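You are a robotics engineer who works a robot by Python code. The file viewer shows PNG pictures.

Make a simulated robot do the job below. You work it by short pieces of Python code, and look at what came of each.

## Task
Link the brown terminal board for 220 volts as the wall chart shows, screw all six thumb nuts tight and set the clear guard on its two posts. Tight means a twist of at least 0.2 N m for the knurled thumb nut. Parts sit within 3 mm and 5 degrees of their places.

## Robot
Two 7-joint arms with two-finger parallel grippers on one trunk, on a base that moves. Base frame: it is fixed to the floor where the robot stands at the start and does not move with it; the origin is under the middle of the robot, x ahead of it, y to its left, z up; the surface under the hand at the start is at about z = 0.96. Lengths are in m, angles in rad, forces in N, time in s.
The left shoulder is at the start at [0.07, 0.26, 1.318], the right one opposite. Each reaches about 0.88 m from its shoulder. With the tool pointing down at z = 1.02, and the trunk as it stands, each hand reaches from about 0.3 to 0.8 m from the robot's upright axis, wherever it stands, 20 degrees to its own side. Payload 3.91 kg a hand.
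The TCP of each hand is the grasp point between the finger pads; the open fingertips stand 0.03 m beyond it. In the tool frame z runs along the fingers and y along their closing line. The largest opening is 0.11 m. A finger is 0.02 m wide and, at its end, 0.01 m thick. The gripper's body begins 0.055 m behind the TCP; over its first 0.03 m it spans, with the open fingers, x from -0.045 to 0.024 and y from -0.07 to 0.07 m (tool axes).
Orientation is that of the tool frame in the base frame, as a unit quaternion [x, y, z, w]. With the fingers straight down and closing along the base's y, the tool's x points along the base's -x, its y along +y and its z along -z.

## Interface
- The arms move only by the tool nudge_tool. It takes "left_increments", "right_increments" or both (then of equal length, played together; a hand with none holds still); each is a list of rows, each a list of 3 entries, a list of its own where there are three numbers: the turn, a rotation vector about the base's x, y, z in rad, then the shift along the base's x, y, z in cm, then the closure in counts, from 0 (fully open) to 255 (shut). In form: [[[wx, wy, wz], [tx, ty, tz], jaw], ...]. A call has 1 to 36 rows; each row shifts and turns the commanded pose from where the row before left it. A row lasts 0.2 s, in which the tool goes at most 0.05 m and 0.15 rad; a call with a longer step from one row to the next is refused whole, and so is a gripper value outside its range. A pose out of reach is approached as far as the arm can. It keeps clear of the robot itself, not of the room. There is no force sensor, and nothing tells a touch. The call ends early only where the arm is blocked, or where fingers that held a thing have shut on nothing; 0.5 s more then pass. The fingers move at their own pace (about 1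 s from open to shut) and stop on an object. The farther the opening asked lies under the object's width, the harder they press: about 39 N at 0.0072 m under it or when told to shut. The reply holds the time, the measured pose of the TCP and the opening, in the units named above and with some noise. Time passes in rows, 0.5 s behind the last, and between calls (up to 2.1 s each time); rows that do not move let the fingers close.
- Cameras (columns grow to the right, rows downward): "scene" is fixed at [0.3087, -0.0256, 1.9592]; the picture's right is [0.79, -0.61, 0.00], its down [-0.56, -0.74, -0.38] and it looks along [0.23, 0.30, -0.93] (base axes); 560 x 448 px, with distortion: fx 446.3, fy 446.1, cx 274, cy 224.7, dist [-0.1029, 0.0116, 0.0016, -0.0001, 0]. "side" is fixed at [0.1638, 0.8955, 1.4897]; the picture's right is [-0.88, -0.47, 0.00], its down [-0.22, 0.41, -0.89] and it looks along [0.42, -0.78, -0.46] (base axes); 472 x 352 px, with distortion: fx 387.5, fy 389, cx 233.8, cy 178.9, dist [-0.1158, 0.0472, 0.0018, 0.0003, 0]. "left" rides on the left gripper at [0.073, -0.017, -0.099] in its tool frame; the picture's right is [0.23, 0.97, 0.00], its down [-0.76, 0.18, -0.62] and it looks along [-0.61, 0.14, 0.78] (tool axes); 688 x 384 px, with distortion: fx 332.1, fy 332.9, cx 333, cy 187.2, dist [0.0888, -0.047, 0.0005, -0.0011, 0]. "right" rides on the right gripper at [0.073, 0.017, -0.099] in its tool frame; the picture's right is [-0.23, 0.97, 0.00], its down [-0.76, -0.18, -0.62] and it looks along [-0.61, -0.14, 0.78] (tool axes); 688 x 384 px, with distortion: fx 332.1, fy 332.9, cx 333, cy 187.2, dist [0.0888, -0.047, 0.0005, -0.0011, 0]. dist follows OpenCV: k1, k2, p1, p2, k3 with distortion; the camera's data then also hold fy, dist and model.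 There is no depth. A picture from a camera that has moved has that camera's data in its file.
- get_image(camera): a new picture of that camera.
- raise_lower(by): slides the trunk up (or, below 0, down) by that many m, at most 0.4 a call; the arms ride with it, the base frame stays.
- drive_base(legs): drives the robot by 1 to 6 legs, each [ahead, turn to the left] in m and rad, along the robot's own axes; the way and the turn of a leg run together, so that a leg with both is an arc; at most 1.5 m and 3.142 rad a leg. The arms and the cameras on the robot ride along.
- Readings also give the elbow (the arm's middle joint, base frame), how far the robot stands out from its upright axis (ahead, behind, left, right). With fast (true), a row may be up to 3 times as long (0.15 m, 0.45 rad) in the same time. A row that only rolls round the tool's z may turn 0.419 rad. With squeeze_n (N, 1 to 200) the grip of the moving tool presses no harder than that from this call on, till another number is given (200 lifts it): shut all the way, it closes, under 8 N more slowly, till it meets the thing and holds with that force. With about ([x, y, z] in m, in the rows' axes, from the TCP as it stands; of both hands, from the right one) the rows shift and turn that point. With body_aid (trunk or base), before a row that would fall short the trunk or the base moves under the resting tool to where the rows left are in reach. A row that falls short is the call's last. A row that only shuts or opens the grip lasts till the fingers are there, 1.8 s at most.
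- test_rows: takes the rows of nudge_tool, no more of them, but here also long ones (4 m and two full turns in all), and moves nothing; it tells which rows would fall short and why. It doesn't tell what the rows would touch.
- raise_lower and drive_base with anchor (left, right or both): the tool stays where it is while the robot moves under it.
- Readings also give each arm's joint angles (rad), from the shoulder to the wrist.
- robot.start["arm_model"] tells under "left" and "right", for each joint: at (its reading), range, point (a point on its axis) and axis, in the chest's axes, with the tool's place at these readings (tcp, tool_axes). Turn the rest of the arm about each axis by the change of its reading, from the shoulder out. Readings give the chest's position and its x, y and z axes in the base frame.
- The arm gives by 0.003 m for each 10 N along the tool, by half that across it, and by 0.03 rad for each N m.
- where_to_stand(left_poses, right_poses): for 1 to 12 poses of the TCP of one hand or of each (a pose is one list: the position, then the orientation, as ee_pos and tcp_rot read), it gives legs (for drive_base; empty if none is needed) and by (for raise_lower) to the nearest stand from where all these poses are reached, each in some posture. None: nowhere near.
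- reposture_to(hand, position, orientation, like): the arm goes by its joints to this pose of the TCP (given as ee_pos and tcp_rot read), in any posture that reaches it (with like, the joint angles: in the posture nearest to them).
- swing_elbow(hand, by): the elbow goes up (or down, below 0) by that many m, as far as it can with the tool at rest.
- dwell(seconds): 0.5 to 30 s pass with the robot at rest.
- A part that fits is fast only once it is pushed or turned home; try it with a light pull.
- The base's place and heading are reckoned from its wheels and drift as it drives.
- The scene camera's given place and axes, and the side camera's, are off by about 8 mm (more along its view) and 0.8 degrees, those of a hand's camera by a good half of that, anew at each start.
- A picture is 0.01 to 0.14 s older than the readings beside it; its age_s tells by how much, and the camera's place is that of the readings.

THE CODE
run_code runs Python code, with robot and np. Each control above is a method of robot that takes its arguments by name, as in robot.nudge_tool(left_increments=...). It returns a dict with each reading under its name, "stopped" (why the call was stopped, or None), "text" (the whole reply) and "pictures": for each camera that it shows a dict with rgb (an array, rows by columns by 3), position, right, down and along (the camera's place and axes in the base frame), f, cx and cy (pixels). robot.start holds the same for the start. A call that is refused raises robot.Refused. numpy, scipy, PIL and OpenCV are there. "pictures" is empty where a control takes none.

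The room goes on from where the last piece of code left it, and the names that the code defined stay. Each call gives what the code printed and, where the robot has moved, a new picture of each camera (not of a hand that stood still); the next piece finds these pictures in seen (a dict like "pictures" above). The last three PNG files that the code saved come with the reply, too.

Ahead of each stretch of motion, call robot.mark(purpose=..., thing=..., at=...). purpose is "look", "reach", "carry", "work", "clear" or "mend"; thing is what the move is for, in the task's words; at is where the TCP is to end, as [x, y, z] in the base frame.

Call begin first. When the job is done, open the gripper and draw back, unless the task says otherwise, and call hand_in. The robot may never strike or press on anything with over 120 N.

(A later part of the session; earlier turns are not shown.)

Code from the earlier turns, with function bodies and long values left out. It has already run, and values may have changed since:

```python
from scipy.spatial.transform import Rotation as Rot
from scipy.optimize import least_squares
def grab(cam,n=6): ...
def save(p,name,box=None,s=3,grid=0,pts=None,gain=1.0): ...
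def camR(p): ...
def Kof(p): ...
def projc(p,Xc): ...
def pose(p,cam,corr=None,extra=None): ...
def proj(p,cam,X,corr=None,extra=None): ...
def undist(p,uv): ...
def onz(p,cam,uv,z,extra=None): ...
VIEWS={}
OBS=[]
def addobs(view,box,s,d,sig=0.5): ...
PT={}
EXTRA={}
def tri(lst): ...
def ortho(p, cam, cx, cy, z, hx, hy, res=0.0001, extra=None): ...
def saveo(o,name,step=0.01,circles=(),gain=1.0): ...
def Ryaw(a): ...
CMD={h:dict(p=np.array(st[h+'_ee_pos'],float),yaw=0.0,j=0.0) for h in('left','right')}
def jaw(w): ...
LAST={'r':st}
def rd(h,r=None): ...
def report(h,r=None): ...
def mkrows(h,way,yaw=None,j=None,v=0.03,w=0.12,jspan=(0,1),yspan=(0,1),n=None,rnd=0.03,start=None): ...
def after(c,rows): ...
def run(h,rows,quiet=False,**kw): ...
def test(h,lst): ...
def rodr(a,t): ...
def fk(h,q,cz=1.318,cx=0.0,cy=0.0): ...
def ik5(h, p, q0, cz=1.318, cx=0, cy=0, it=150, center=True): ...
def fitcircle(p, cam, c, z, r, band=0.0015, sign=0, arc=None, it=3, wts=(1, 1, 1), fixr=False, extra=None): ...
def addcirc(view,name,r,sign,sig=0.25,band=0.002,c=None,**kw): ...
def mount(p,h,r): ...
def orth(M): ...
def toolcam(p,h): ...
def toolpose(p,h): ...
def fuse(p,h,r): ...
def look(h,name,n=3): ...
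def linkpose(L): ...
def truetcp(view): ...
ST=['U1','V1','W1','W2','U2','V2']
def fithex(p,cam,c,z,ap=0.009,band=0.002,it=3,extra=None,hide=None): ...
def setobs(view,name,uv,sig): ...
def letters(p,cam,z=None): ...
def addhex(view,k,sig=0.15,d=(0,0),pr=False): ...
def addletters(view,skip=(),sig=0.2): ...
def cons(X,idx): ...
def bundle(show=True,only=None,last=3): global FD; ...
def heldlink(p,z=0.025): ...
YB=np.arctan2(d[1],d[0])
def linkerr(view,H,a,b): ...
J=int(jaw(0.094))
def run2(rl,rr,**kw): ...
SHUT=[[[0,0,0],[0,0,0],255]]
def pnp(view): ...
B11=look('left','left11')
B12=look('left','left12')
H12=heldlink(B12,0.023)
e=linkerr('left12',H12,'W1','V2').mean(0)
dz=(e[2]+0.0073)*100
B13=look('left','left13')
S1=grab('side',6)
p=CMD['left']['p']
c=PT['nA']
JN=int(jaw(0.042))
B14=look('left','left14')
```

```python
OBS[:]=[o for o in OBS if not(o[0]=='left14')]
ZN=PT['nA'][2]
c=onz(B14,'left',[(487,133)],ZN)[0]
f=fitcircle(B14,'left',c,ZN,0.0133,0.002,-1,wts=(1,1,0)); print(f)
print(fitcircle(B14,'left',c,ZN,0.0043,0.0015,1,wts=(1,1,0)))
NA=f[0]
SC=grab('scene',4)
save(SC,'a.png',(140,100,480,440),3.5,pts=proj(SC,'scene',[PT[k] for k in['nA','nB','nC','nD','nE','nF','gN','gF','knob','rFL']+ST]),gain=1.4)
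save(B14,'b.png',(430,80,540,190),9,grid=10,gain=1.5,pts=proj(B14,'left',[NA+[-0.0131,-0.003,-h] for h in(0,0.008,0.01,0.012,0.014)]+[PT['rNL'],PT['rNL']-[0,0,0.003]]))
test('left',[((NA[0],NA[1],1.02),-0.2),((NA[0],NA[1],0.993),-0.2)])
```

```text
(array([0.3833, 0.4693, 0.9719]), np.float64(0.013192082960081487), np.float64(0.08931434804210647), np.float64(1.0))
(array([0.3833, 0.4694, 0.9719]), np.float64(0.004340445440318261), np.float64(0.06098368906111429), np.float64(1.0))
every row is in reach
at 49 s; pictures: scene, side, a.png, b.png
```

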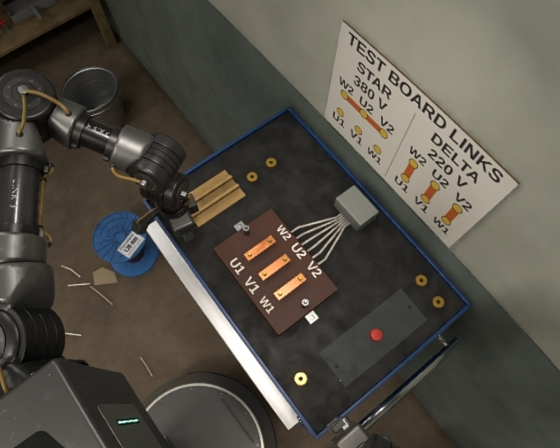

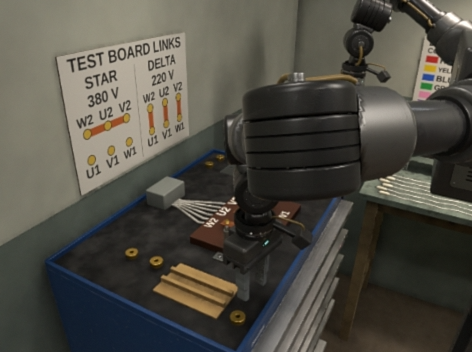

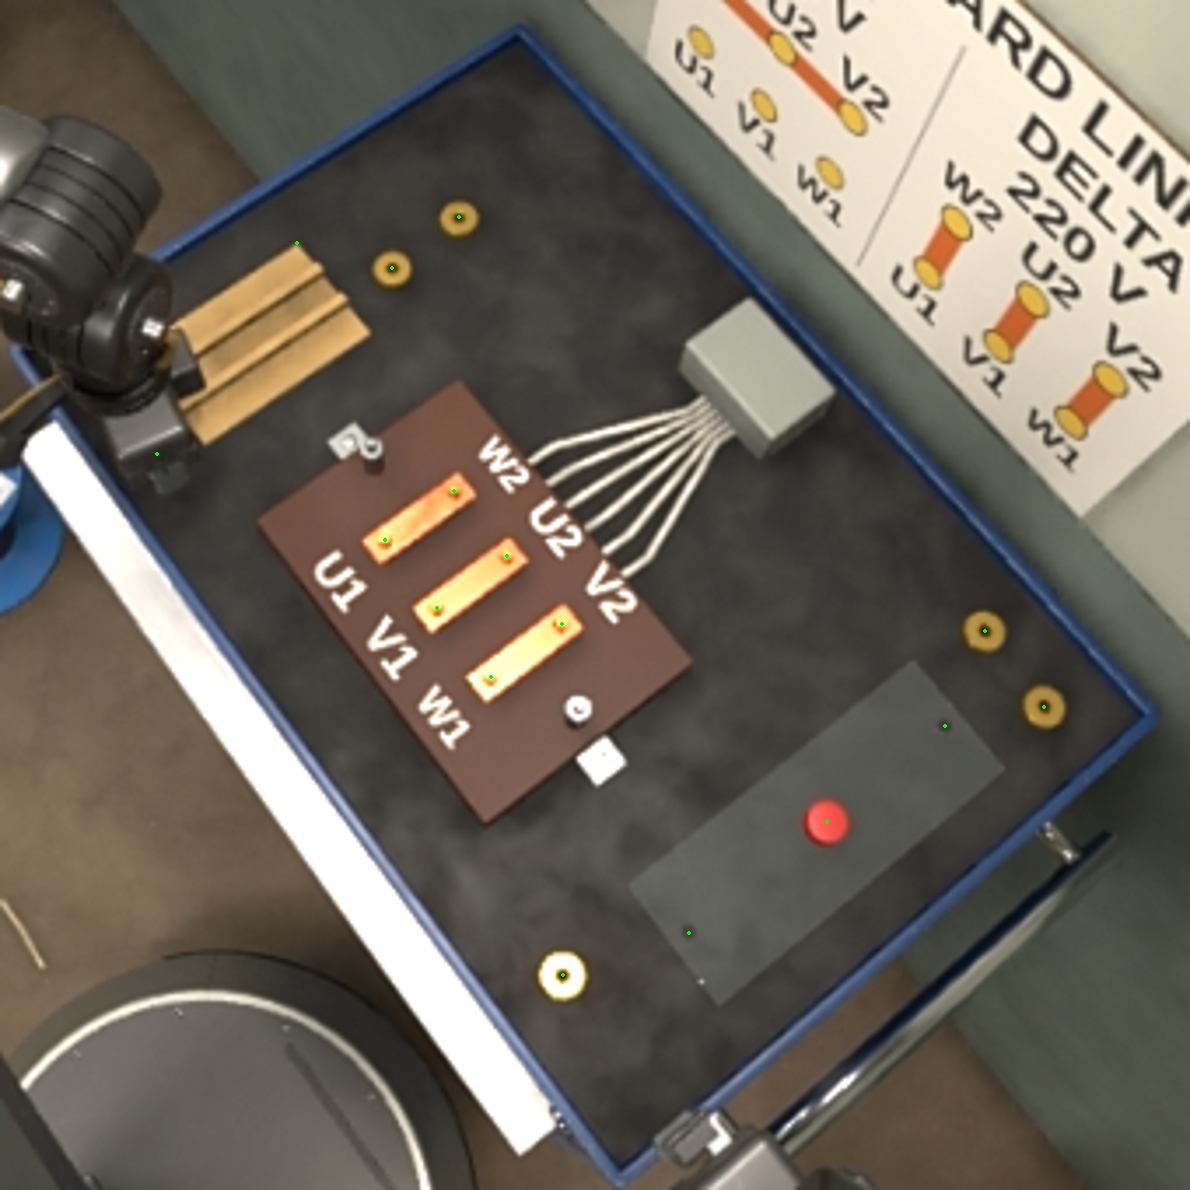

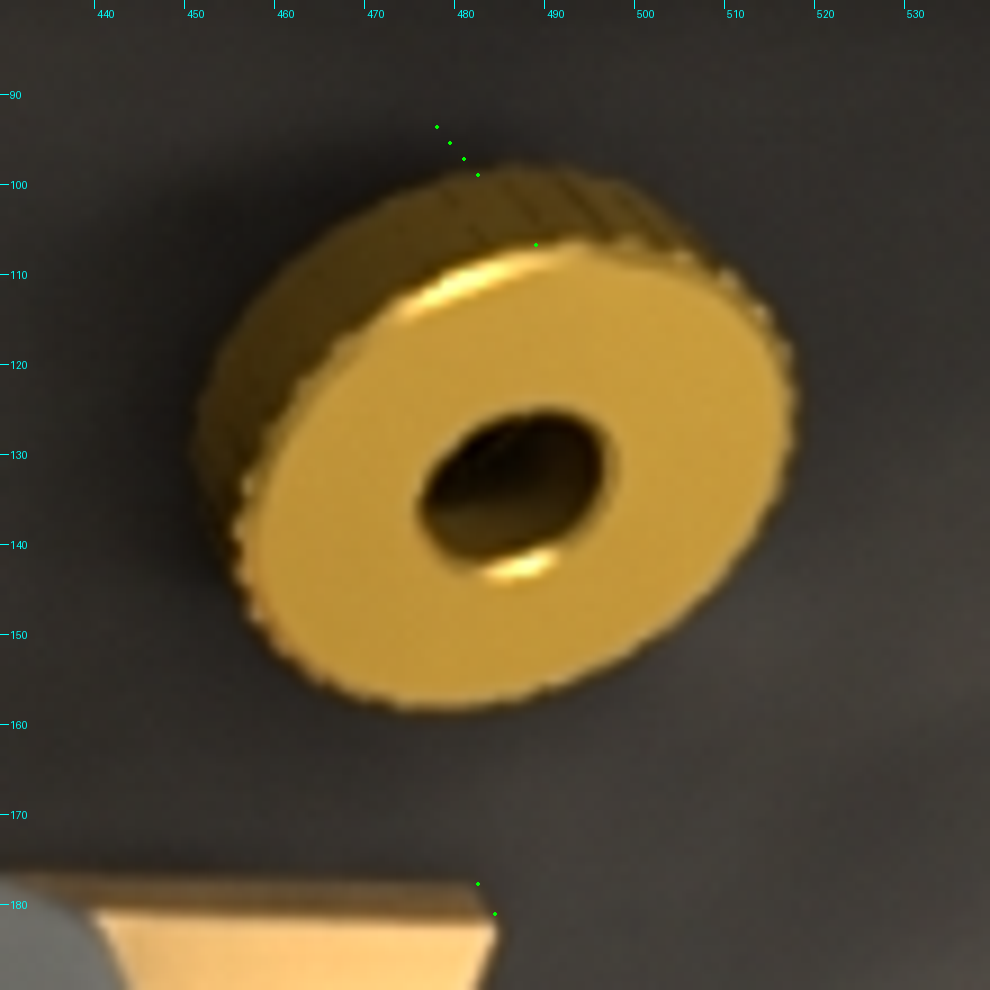

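```python
p=CMD['left']['p']; c=NA+[-0.0008,0.0003,0]
robot.mark(purpose='reach',thing='first thumb nut',at=[c[0],c[1],0.992])
run('left',mkrows('left',[(p[0],p[1]+0.012,1.022),(c[0],c[1],1.022),(c[0],c[1],0.9925)],v=0.018,rnd=0.012))
RN=0.0132
def heldnut(p,h,c=(0,0),z=0.0195,pr=True):
    tc=toolcam(p,h)
    f=fitcircle(tc,h,c,z,RN,0.003,-1,wts=(1,0.6,-1.6),it=4); g=fitcircle(tc,h,f[0],z,0.0043,0.0012,1,wts=(1,1,0))
    t=pose(tc,h)[1]; X=t+(f[0]-t)*RN/f[1]
    if pr: print('nut in tool: rim',np.round(f[0]*1000,2),'r %.2f q %.2f f %.2f'%(f[1]*1000,f[2],f[3]),'hole',np.round(g[0]*1000,2),'r %.2f q %.2f'%(g[1]*1000,g[2]),'by size',np.round(X*1000,2))
    return f[0],g[0]
B15=look('left','left15'); heldnut(B15,'left')
save(B15,'a.png',(250,80,450,230),6,grid=10,gain=1.2)
```

```text
left t 51.2 pos [0.3823 0.4686 0.9929] err mm [-0.2 -1.   0.4] yaw -0.200 roterr [ 0.0024  0.0038 -0.0023] w 0.0421 q [1.845, 1.239, -2.178, 2.066, -1.225, -0.084, 2.154] chestz 1.3184 
left15 cam tcp err [-0.5 -1.3 -0.4] [ 0.0014  0.0029 -0.0021]
nut in tool: rim [-0.97 -0.09 19.5 ] r 13.20 q 0.07 f 1.00 hole [-1.02 -0.03 19.5 ] r 4.38 q 0.03 by size [-0.97 -0.09 19.5 ]
at 51 s; pictures: scene, left, side, a.png
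```

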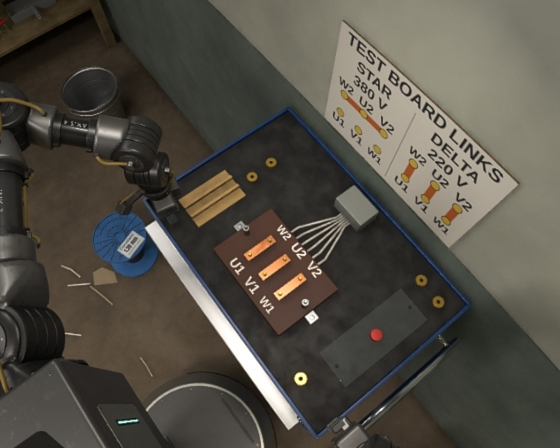

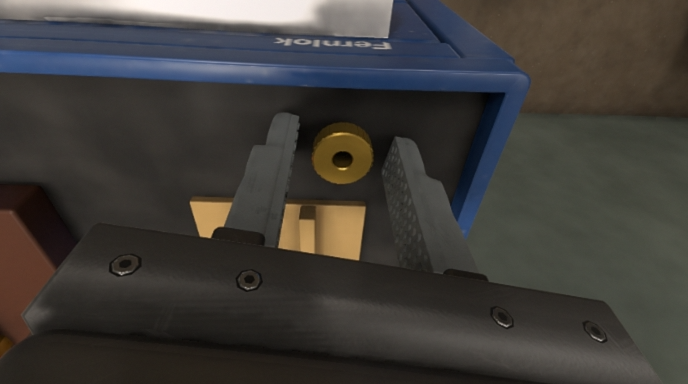

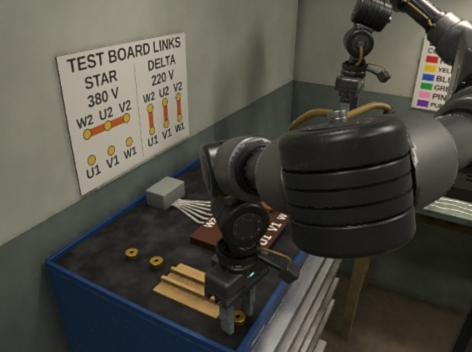

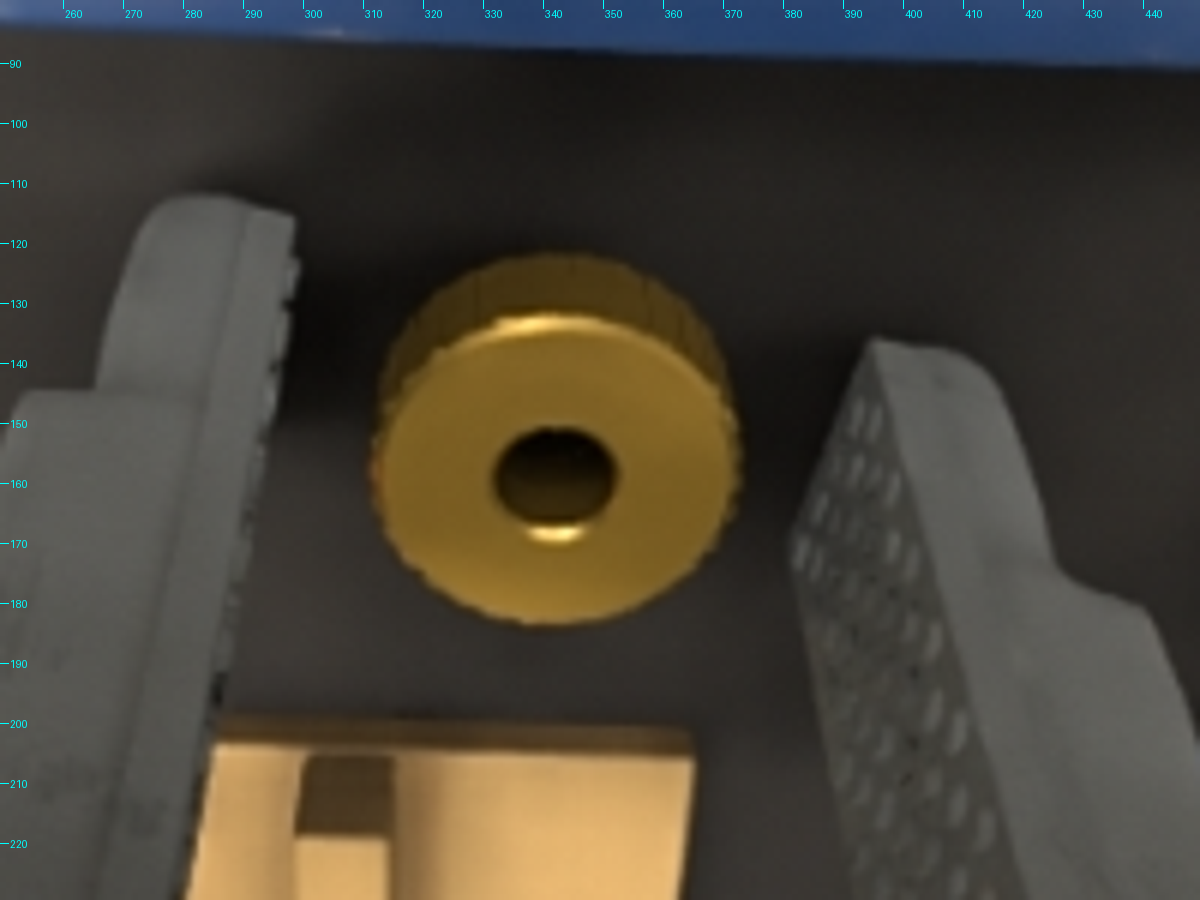

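```python
run('left',[[[0,0,0],[0.13,-0.03,-0.08],JN]]+SHUT,squeeze_n=22)
assert 0.022<LAST['r']['left_width']<0.029
p=CMD['left']['p']; c=PT['U1']
robot.mark(purpose='carry',thing='first thumb nut onto stud U1',at=[c[0],c[1],1.03])
run('left',mkrows('left',[(p[0],p[1],1.078),(c[0],c[1],1.078),(c[0],c[1],1.041)],yaw=-0.05,yspan=(0.1,0.8),rnd=0.035))
B16=look('left','left16'); N16=heldnut(B16,'left')
print(addletters('left16'))
save(B16,'a.png',(100,0,560,270),3.2,grid=20,pts=proj(B16,'left',[PT[k] for k in ST+['pL','cNL','cFL']]),gain=1.3)
```

```text
left t 53.0 pos [0.3857 0.4696 0.9916] err mm [ 1.9  0.3 -0.1] yaw -0.200 roterr [ 0.0024  0.0038 -0.0023] w 0.0247 q [1.84, 1.234, -2.176, 2.059, -1.222, -0.082, 2.152] chestz 1.3184 
left t 56.3 pos [0.4673 0.2526 1.0413] err mm [ 0.1 -0.1  0.3] yaw -0.050 roterr [-0.004   0.0001  0.    ] w 0.0247 q [1.836, 0.627, -2.025, 2.042, -1.208, 0.061, 2.901] chestz 1.3164 
left16 cam tcp err [-1.2  0.7 -0.2] [-0.0066 -0.0011  0.0048]
nut in tool: rim [ 0.6   0.58 19.5 ] r 13.08 q 0.21 f 0.82 hole [ 0.46  0.42 19.5 ] r 4.56 q 0.10 by size [-0.1   0.78 20.6 ]
['tU1a', 'tU1b', 'tU2b', 'tV2a', 'tV2b']
at 56 s; pictures: scene, left, side, a.png
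```

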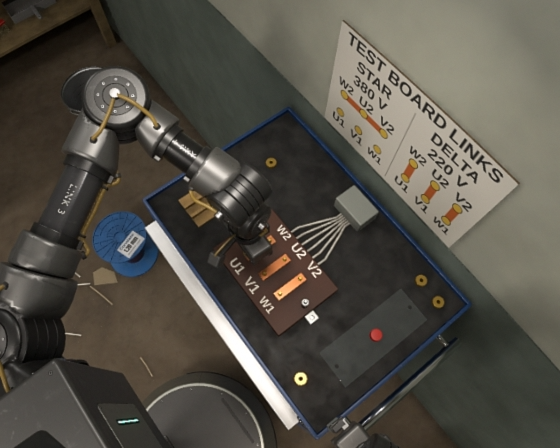

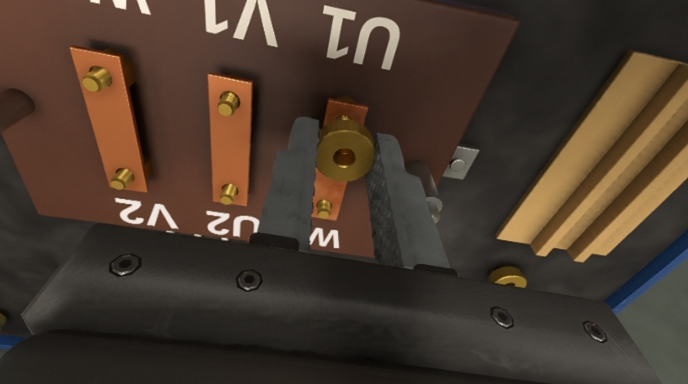

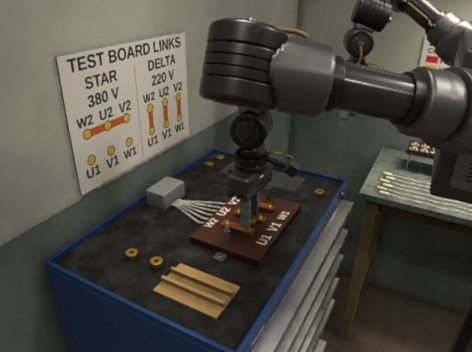

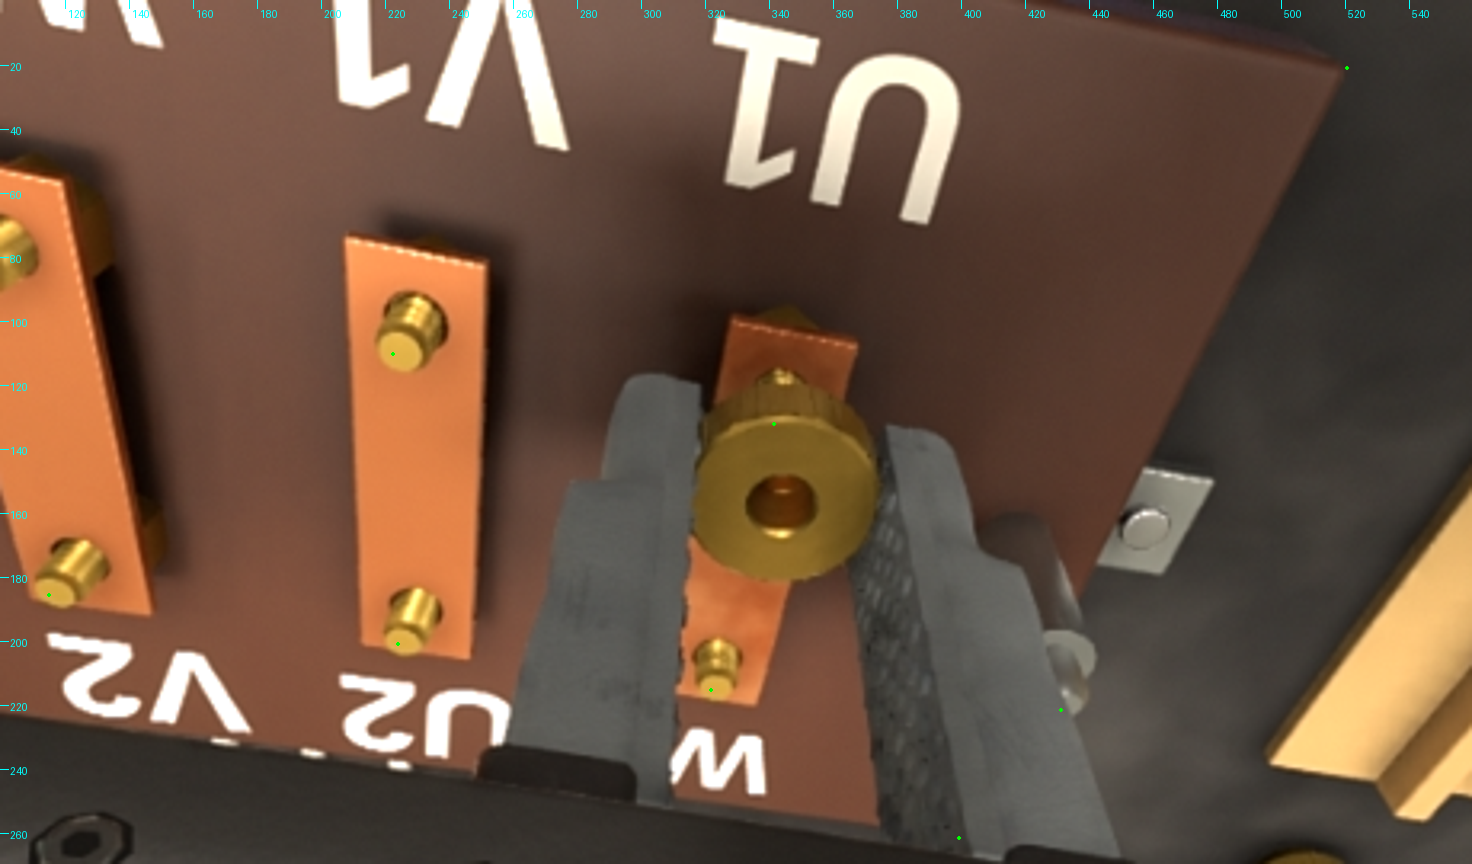

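```python
FREE=set(ST)
def locate(view,skip=(),pr=True,sp=0.0008,sr=0.0015):
    p,c=VIEWS[view]; OBS[:]=[o for o in OBS if o[0]!=view]; addletters(view)
    def solve(e0):
        os_=[o for o in OBS if o[0]==view and o[1] in PT]
        if not os_: return np.zeros(6),[],[]
        X=np.array([PT[o[1]] for o in os_]); uv=np.array([o[2] for o in os_]); sg=np.array([o[3] for o in os_])[:,None]
        f=lambda e:np.r_[((proj(p,c,X,None,e)-uv)/sg).ravel(),e[:3]/sr,e[3:]/sp]
        s=least_squares(f,e0,loss='soft_l1',f_scale=2,x_scale=0.001); s=least_squares(f,s.x,loss='cauchy',f_scale=2.5,x_scale=0.001)
        return s.x,os_,proj(p,c,X,None,s.x)-uv
    e,os_,res=solve(np.zeros(6))
    for k in FREE-set(skip):
        uv=proj(p,c,PT[k],None,e)[0]
        if not(12<uv[0]<676 and 12<uv[1]<290): continue
        try: X,rr,q,f=fitcircle(p,c,PT[k],PT[k][2],0.003,0.001,0,wts=(1,1,0),extra=e)
        except Exception: continue
        if q<0.1 and abs(rr-0.003)<0.0003 and f>0.6: setobs(view,k,proj(p,c,X,None,e)[0],0.3)
    e,os_,res=solve(e); bad=[o[1] for o,q in zip(os_,res) if np.abs(q).max()>0.9]
    OBS[:]=[o for o in OBS if not(o[0]==view and (o[1] in bad or o[1] not in PT and o[1][:3]!='tW1'))]
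    e,os_,res=solve(e); EXTRA[view]=e; tp,Rt=truetcp(view); er=(Rot.from_matrix(Rt)*Ryaw(CMD[c]['yaw']).inv()).as_rotvec()
    if pr: print(' ',view,[o[1] for o in os_],'rms %.2f'%np.sqrt(np.mean(np.square(res))),'true-cmd',np.round((tp-CMD[c]['p'])*1000,2),er,'z %.4f'%tp[2])
    return tp,Rt,er
tp,Rt,er=locate('left16',['U1'])
bundle(only=['U1'],last=1)
tp,Rt=truetcp('left16')
nb=np.array([0.0003,0.0005,0.0198+0.014]); print('nut bottom - stud top',np.round((tp+Rt@nb-PT['U1'])*1000,2))
```

```text
left16 ['tU1a', 'tU1b', 'tU2b', 'tV2a', 'tV2b', 'W1', 'U2', 'V1', 'V2', 'W2'] rms 0.26 true-cmd [-0.22 -0.44  0.67] [-0.006  -0.0012  0.0027] z 1.0417
left [ 0.0009 -0.0041 -0.0003 -0.0036 -0.0023 -0.0035] sd [0.0013 0.0013 0.0011 0.0002 0.0004 0.0007]
right [ 0.0088 -0.0052 -0.0029 -0.0045 -0.0009 -0.0003] sd [0.0032 0.0028 0.0015 0.0005 0.0006 0.0007]
FD [0.0096 0.0553 0.03  ]
fingers left [ 0.2 -0.2 -0.1  0.4 -0.   0.  -0.1 -0. ]
fingers right [ 0.1 -0.1 -0.1  0.3  0.3  0.3 -0.4 -0.5]
left16 10 rms 0.13 [] [-0.0007 -0.0003  0.0001  0.0002 -0.0006  0.0004]
U1 [0.4671 0.2528 0.9988] [0.0003 0.0003 0.0008]
nut bottom - stud top [-0.45 -0.17  8.91]
at 56 s; pictures: none, as the robot has not moved
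```

```python
run('left',[[[0,0,0],[0.04,0.01,-0.3],255],[[0,0,0],[0,0,-0.3],255],[[0,0,0],[0,0,-0.25],255],[[0,0,0],[0,0,-0.2],255],[[0,0,0],[0,0,-0.15],255]])
B17=look('left','left17'); N=heldnut(B17,'left'); tp,Rt,er=locate('left17',['U1'])
print('nut bottom - stud top',np.round((tp+Rt@nb-PT['U1'])*1000,2))
save(B17,'a.png',(250,80,450,230),5,grid=10,gain=1.5)
S=grab('side',6); save(S,'b.png',(215,195,285,250),14,grid=10,gain=1.8)
```

```text
left t 57.4 pos [0.4681 0.2519 1.031 ] err mm [ 0.5 -0.9  2. ] yaw -0.050 roterr [-0.002  -0.0019  0.    ] w 0.0247 q [1.812, 0.62, -2.028, 2.03, -1.201, 0.038, 2.896] chestz 1.3165 
left17 cam tcp err [ 0.2 -0.1  2.9] [-0.0026 -0.0001  0.0034]
nut in tool: rim [ 0.49  0.42 19.5 ] r 13.18 q 0.17 f 0.82 hole [ 0.44  0.45 19.5 ] r 4.54 q 0.14 by size [ 0.39  0.45 19.65]
  left17 ['tU1a', 'tU1b', 'W1', 'U2', 'V1', 'V2', 'W2'] rms 0.10 true-cmd [-0.43 -1.69  2.05] [-0.0034  0.0003  0.0029] z 1.0311
nut bottom - stud top [-0.25 -1.28 -1.54]
at 57 s; pictures: scene, left, side, a.png, b.png
```

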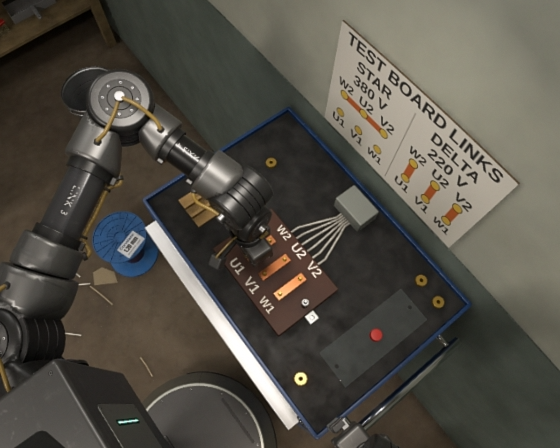

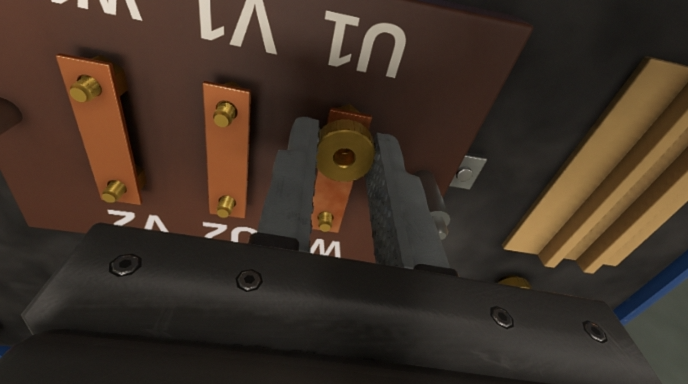

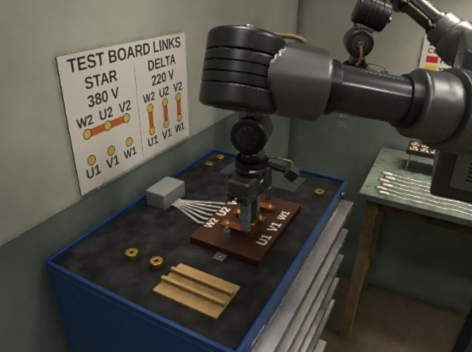

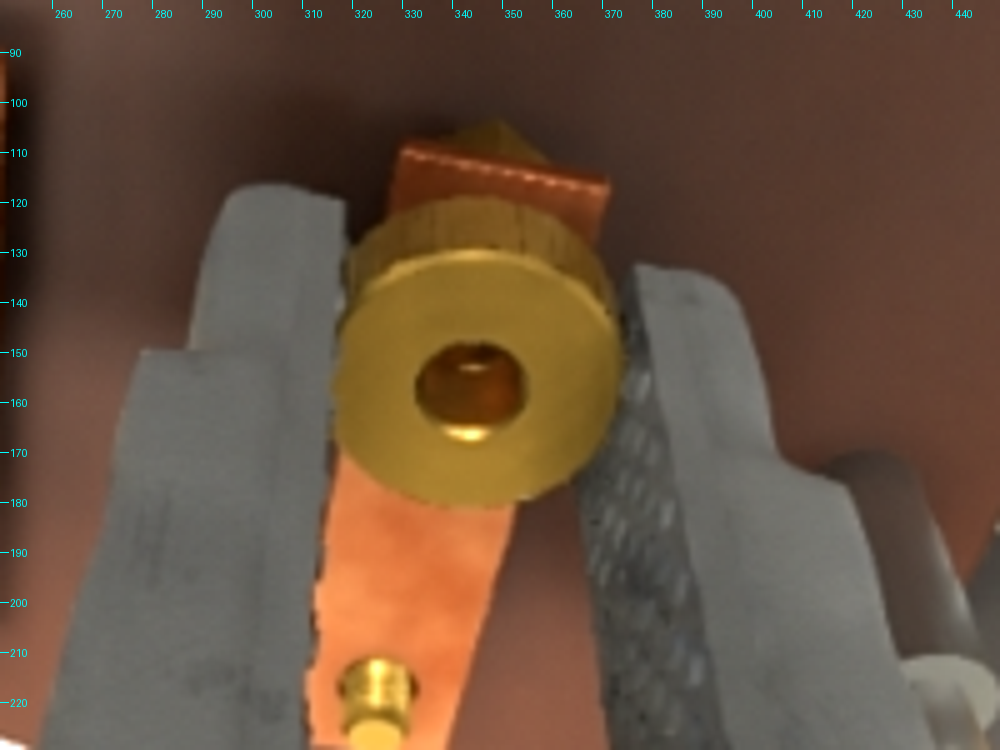

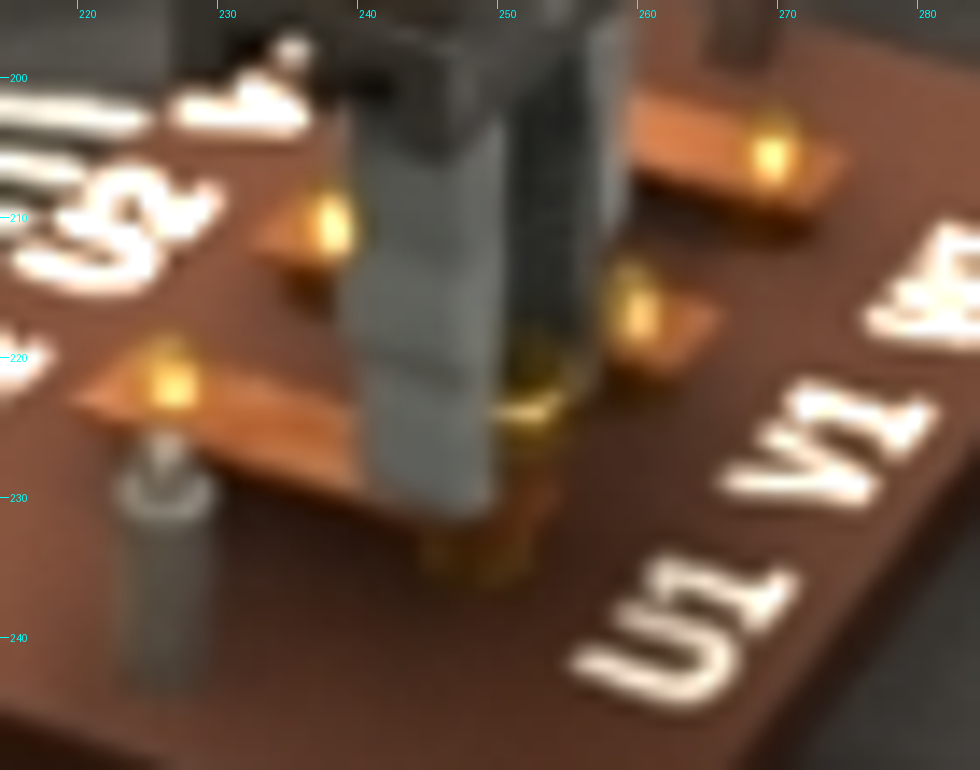

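```python
run('left',[[[0,0,0],[0.02,0.12,-0.03],255]])
B18=look('left','left18'); N=heldnut(B18,'left'); tp,Rt,er=locate('left18',['U1'])
print('nut bottom - stud top',np.round((tp+Rt@nb-PT['U1'])*1000,2))
save(B18,'a.png',(250,80,450,230),5,grid=10,gain=1.5)
```

```text
left t 58.0 pos [0.4682 0.2519 1.0291] err mm [ 0.4 -2.1  0.4] yaw -0.050 roterr [-0.002  -0.0019  0.    ] w 0.0247 q [1.808, 0.623, -2.03, 2.028, -1.197, 0.035, 2.892] chestz 1.316 
left18 cam tcp err [0.1 0.1 1.3] [-0.0046 -0.0014  0.0059]
nut in tool: rim [ 0.4   0.35 19.5 ] r 13.17 q 0.15 f 0.82 hole [ 0.29  0.26 19.5 ] r 4.48 q 0.10 by size [ 0.22  0.4  19.79]
  left18 ['tU1a', 'tU1b', 'W1', 'U2', 'V1', 'V2', 'W2'] rms 0.09 true-cmd [ 0.15 -1.38 -0.36] [-0.0039 -0.0009  0.0032] z 1.0283
nut bottom - stud top [ 0.57  0.21 -4.25]
at 58 s; pictures: scene, side, a.png
```

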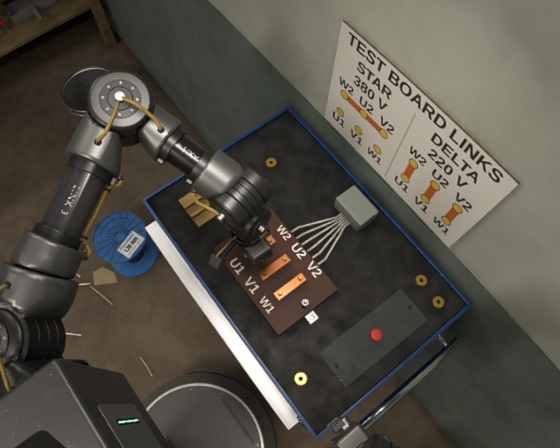

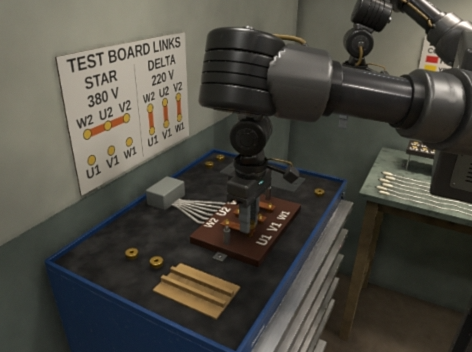

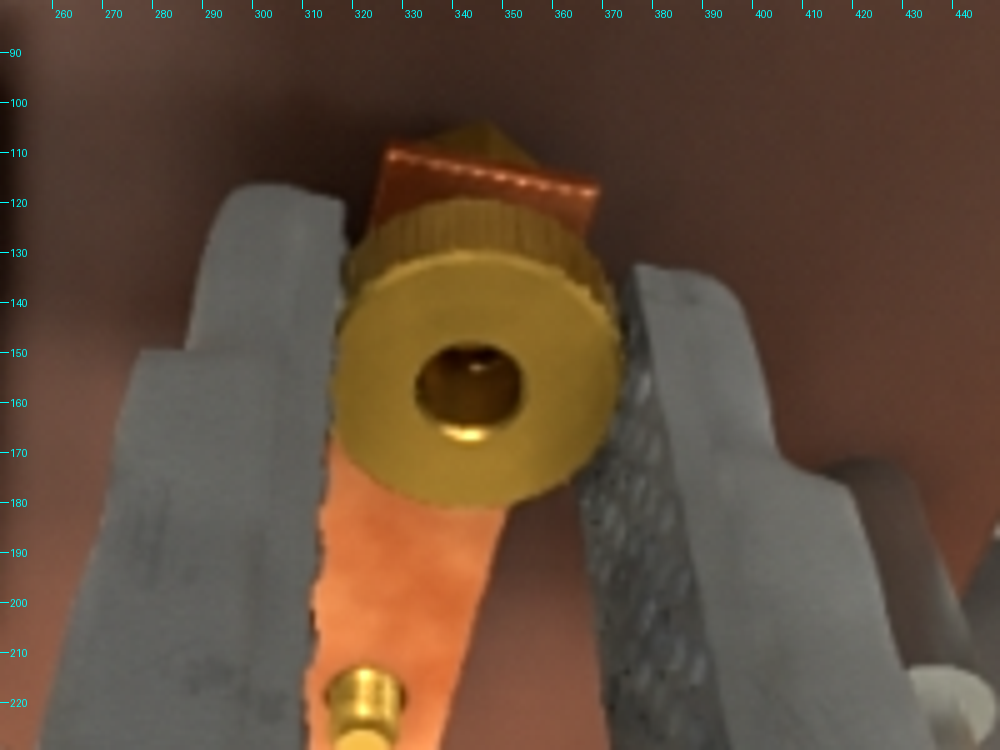

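```python
def turnrows(a,dz=0.0,j=255,step=0.4,dxy=(0,0)):
    n=int(np.ceil(abs(a)/step)); return [[[0,0,a/n],[dxy[0]*100/n,dxy[1]*100/n,dz*100/n],j]]*n
robot.mark(purpose='work',thing='first thumb nut on U1',at=[float(x) for x in CMD['left']['p']-[0,0,0.005]])
rows=[[[0,0,0],[-0.02,-0.02,-0.15],255]]+turnrows(-1.6)
print(robot.test_rows(left_increments=rows+turnrows(-4.1))['text'])
run('left',rows)
B19=look('left','left19'); N=heldnut(B19,'left'); tp,Rt,er=locate('left19',['U1'])
print('nut bottom - stud top',np.round((tp+Rt@nb-PT['U1'])*1000,2))
save(B19,'a.png',(250,80,450,230),5,grid=10,gain=1.5)
S=grab('side',6); save(S,'b.png',(215,195,285,250),14,grid=10,gain=1.8)
```

```text
every row is in reach
left t 59.4 pos [0.4661 0.2516 1.0291] err mm [-1.5 -2.2  1.9] yaw -1.650 roterr [-0.0058 -0.0026  0.0029] w 0.0247 q [1.861, 0.599, -2.124, 2.035, -1.117, 0.047, 1.304] chestz 1.3165 
left19 cam tcp err [-1.7 -1.2  0.6] [-0.0043 -0.0016  0.0038]
nut in tool: rim [ 0.24  0.33 19.5 ] r 13.17 q 0.10 f 1.00 hole [ 0.08  0.34 19.5 ] r 4.40 q 0.06 by size [ 0.08  0.38 19.76]
  left19 ['tU1a', 'tU1b', 'tU2a', 'tU2b', 'tW2a', 'tW2b', 'V1', 'W2'] rms 0.17 true-cmd [-0.89 -1.72  0.81] [-0.0045 -0.001   0.0071] z 1.0280
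nut bottom - stud top [ 0.13 -0.6  -4.59]
at 59 s; pictures: scene, left, side, a.png, b.png
```

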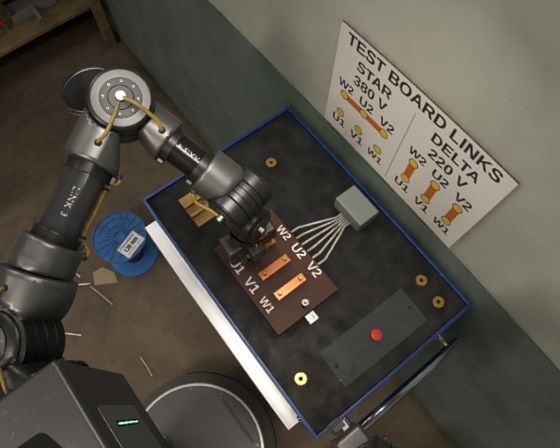

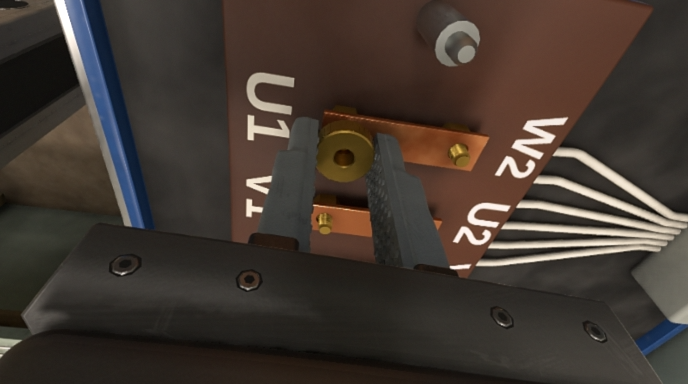

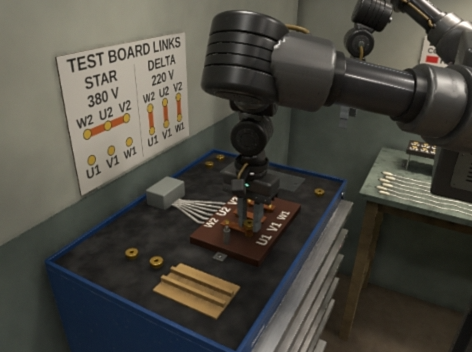

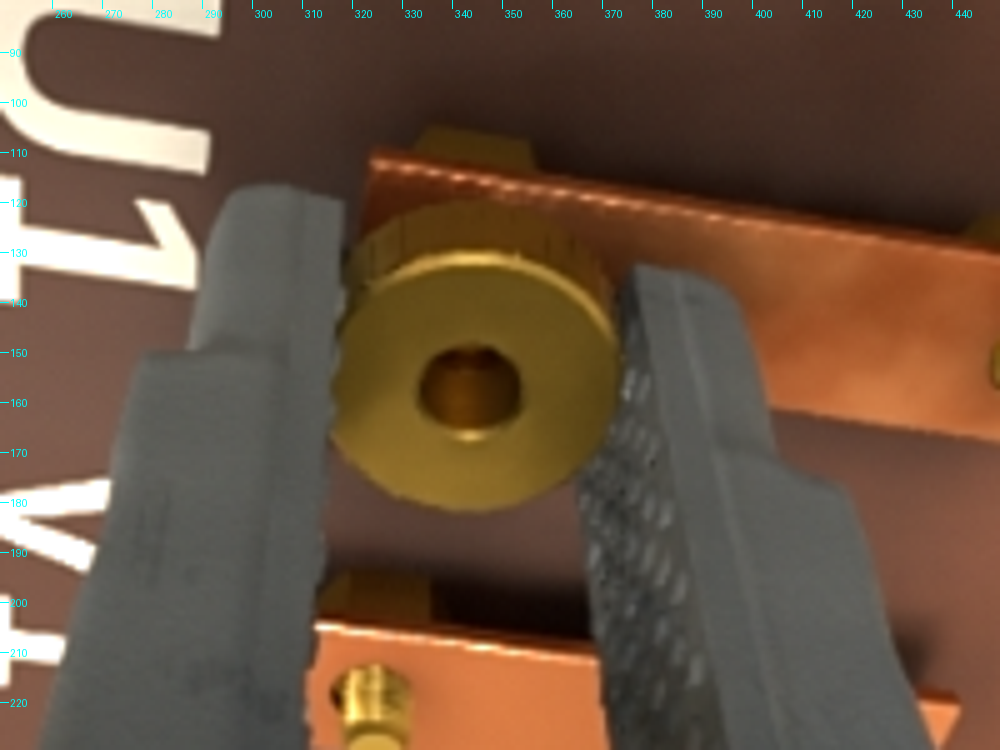

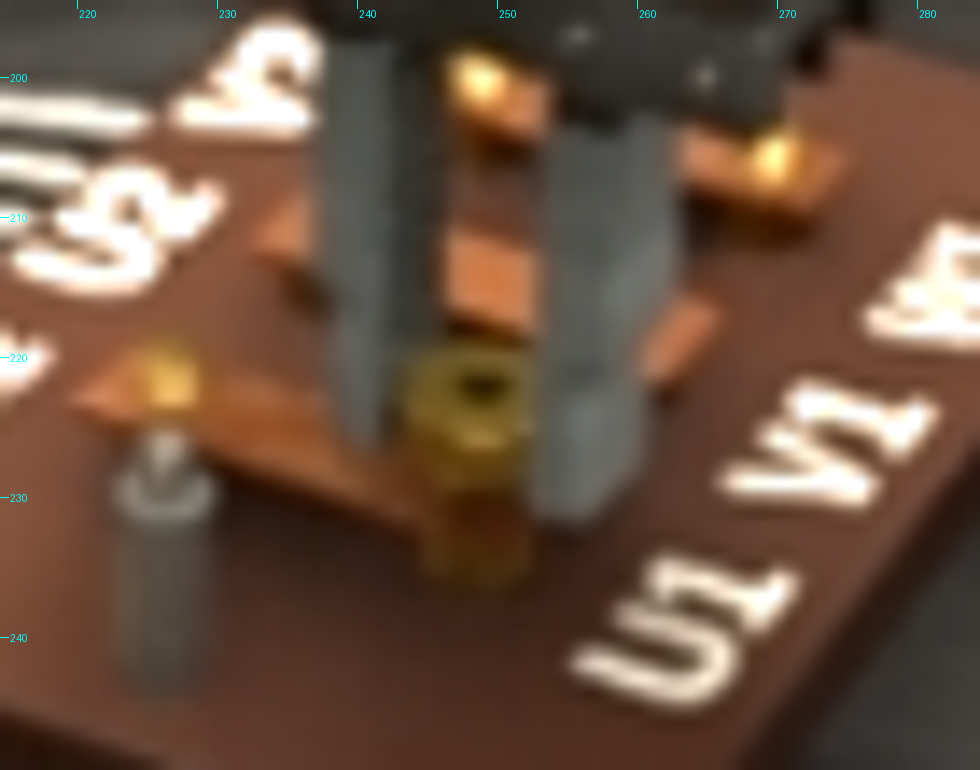

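```python
try:
    run('left',turnrows(-4.2,-0.0008))
except robot.Refused as ex:
    print('refused',ex); run('left',[[[0,0,-0.1],[0,0,-0.06],255]]+turnrows(-4.1,step=0.415))
B20=look('left','left20'); N=heldnut(B20,'left'); tp,Rt,er=locate('left20',['U1'])
print('nut bottom - stud top',np.round((tp+Rt@nb-PT['U1'])*1000,2))
save(B20,'a.png',(250,80,450,230),5,grid=10,gain=1.5)
```

```text
left t 62.1 pos [0.4674 0.253  1.028 ] err mm [-0.2 -0.8  1.6] yaw -5.850 roterr [ 0.0028 -0.0035  0.0044] w 0.0244 q [1.895, 0.574, -2.189, 2.037, -1.068, 0.052, -2.885] chestz 1.3171 
left20 cam tcp err [-0.1  1.   0.8] [ 0.003  -0.0033  0.0049]
nut in tool: rim [ 0.07  0.38 19.5 ] r 13.24 q 0.12 f 0.94 hole [-0.03  0.3  19.5 ] r 4.47 q 0.08 by size [ 0.3   0.31 19.14]
  left20 ['tU1a', 'tU1b', 'tU2a', 'tU2b', 'tW2b', 'tV2a', 'tV2b', 'U2', 'V1', 'V2'] rms 0.23 true-cmd [ 0.11 -0.85  0.52] [ 0.0016 -0.0045  0.012 ] z 1.0269
nut bottom - stud top [ 0.25  0.53 -5.68]
at 62 s; pictures: scene, left, side, a.png
```

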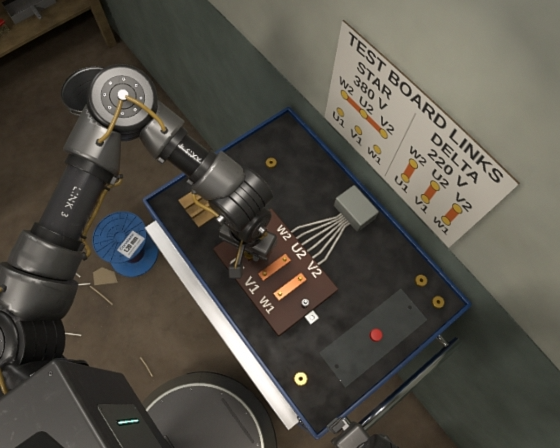

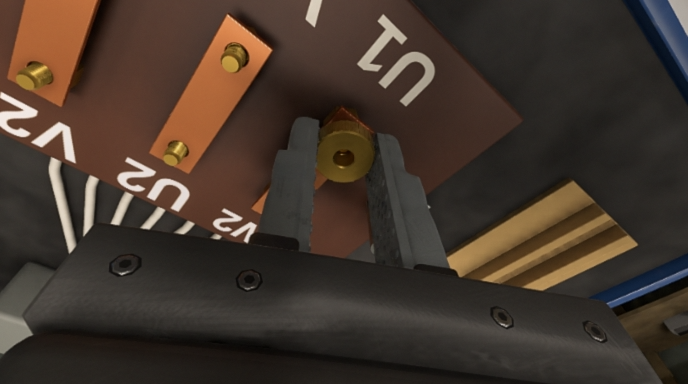

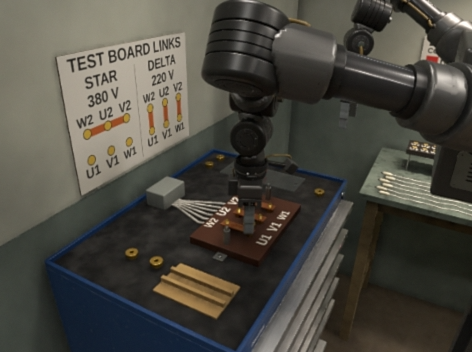

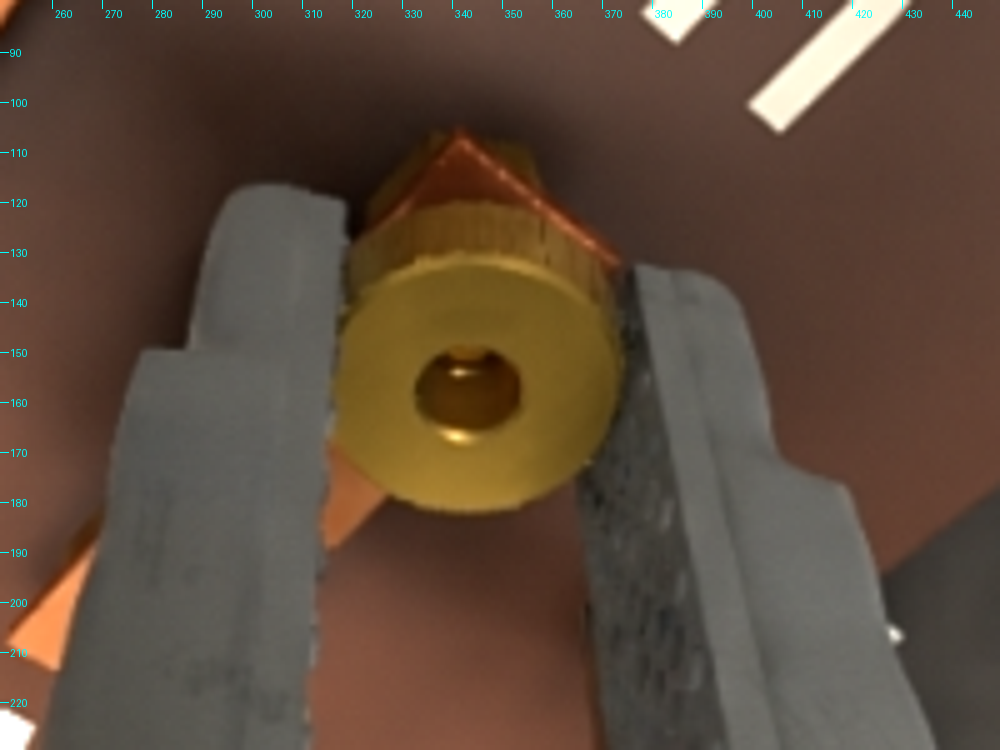

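```python
tp,Rt,er=locate('left20',['U1'],sr=0.005)
JO=int(jaw(0.036))
run('left',[[[0,0,0],[0,0,0],JO]])
B21=look('left','left21'); N=heldnut(B21,'left'); tp,Rt,er=locate('left21',['U1'],sr=0.005)
run('left',turnrows(5.8,j=JO,step=0.415))
B22=look('left','left22'); N=heldnut(B22,'left'); tp,Rt,er=locate('left22',['U1'],sr=0.005)
def nutz(view,k,pr=True):
    # height of the nut's top: where the ray through its middle passes the stud's axis
    p,c=VIEWS[view]; e=EXTRA[view]; z=1.006; R,t=pose(p,c,None,e)
    for i in range(2):
        X,rr,q,f=fitcircle(p,c,PT[k],z,RN,0.003,-1,wts=(1,0.6,-1.6),it=4,extra=e); d=X-t
        s=((PT[k]-t)[:2]@d[:2])/(d[:2]@d[:2]); Y=t+s*d; z=Y[2]
    if pr: print('  nut',k,'top z %.4f'%z,'r %.2f q %.2f'%(rr*1000,q),'miss',np.round((Y-PT[k])[:2]*1000,2))
    return z
for v in['left18','left19','left20','left21','left22']: nutz(v,'U1')
```

```text
left20 ['tU1a', 'tU1b', 'tU2a', 'tU2b', 'tW2b', 'tV2a', 'tV2b', 'U2', 'V1', 'V2'] rms 0.23 true-cmd [ 0.09 -0.78  0.41] [ 0.0005 -0.0052  0.0117] z 1.0268
left t 62.6 pos [0.4674 0.2533 1.0258] err mm [-0.2 -0.5 -0.6] yaw -5.850 roterr [ 0.0004 -0.002   0.    ] w 0.0364 q [1.892, 0.576, -2.189, 2.033, -1.065, 0.056, -2.892] chestz 1.317 
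left21 cam tcp err [-0.   0.1  0.7] [0.     0.0026 0.0023]
nut in tool: rim [-1.1   0.87 19.5 ] r 13.15 q 0.15 f 0.99 hole [-1.33  0.76 19.5 ] r 4.50 q 0.07 by size [-1.42  0.96 20.  ]
  left21 ['tU1a', 'tU1b', 'tU2a', 'tU2b', 'tV2a', 'tV2b', 'U2', 'V1', 'V2'] rms 0.16 true-cmd [-0.41 -1.15 -0.45] [-0.0031  0.0004  0.0006] z 1.0260
left t 65.9 pos [0.4678 0.2533 1.0259] err mm [ 0.2 -0.5 -0.5] yaw -0.050 roterr [ 0.004  -0.0001  0.004 ] w 0.0364 q [1.78, 0.625, -1.997, 2.023, -1.23, 0.023, 2.892] chestz 1.3168 
left22 cam tcp err [0.1 1.3 0. ] [ 0.0032 -0.0013  0.0072]
nut in tool: rim [-1.19  0.58 19.5 ] r 13.28 q 0.12 f 0.81 hole [-1.23  0.61 19.5 ] r 4.50 q 0.04 by size [-0.7   0.44 18.74]
  left22 ['tU1a', 'tU1b', 'W1', 'U2', 'V1', 'V2', 'W2'] rms 0.06 true-cmd [-0.24 -1.22 -0.66] [0.0027 0.0011 0.0037] z 1.0257
  nut U1 top z 1.0095 r 13.05 q 0.18 miss [-0.04  0.17]
  nut U1 top z 1.0093 r 13.11 q 0.10 miss [-0.17 -0.04]
  nut U1 top z 1.0083 r 13.16 q 0.13 miss [-0.11  0.13]
  nut U1 top z 1.0082 r 12.94 q 0.14 miss [-0.23  0.26]
  nut U1 top z 1.0084 r 13.08 q 0.11 miss [-0.    0.01]
at 66 s; pictures: scene, left, side
```

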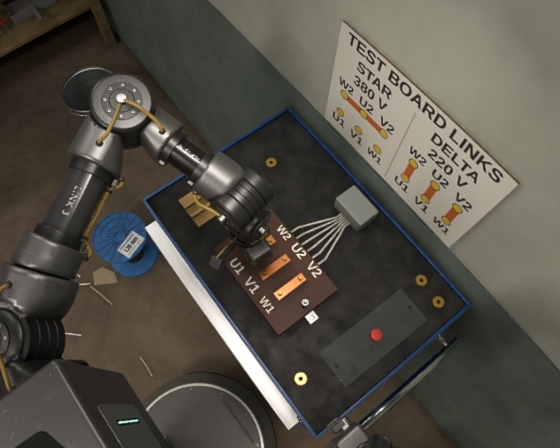

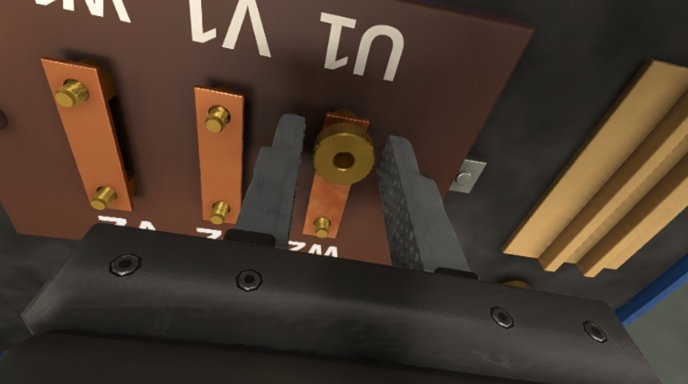

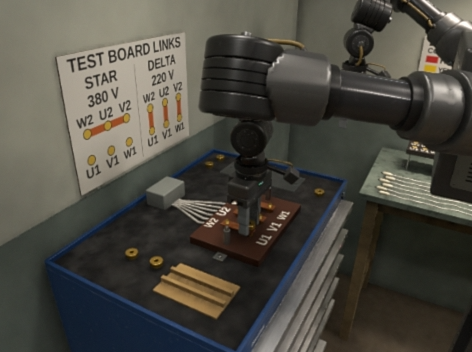

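```python
run('left',SHUT+turnrows(-5.8,-0.0007,step=0.415),squeeze_n=22)
B23=look('left','left23'); N=heldnut(B23,'left'); tp,Rt,er=locate('left23',['U1'],sr=0.005); nutz('left23','U1')
save(B23,'a.png',(250,80,450,230),5,grid=10,gain=1.5)
```

```text
left t 70.1 pos [0.4684 0.2546 1.026 ] err mm [0.8 0.8 0.3] yaw -5.850 roterr [ 0.0043 -0.0011  0.    ] w 0.0245 q [1.908, 0.565, -2.22, 2.037, -1.037, 0.052, -2.885] chestz 1.3172 
left23 cam tcp err [-1.2  0.6 -1. ] [ 0.0019 -0.0014  0.001 ]
nut in tool: rim [-0.91  0.58 19.5 ] r 13.36 q 0.13 f 0.96 hole [-0.93  0.82 19.5 ] r 4.61 q 0.10 by size [-0.01  0.32 18.1 ]
  left23 ['tU1a', 'tU1b', 'tU2a', 'tU2b', 'tW2b', 'tV2a', 'U2', 'V1', 'V2'] rms 0.15 true-cmd [ 0.08 -0.85 -1.3 ] [ 0.0006 -0.0041 -0.0004] z 1.0244
  nut U1 top z 1.0073 r 13.12 q 0.15 miss [-0.  0.]
at 70 s; pictures: scene, left, side, a.png
```

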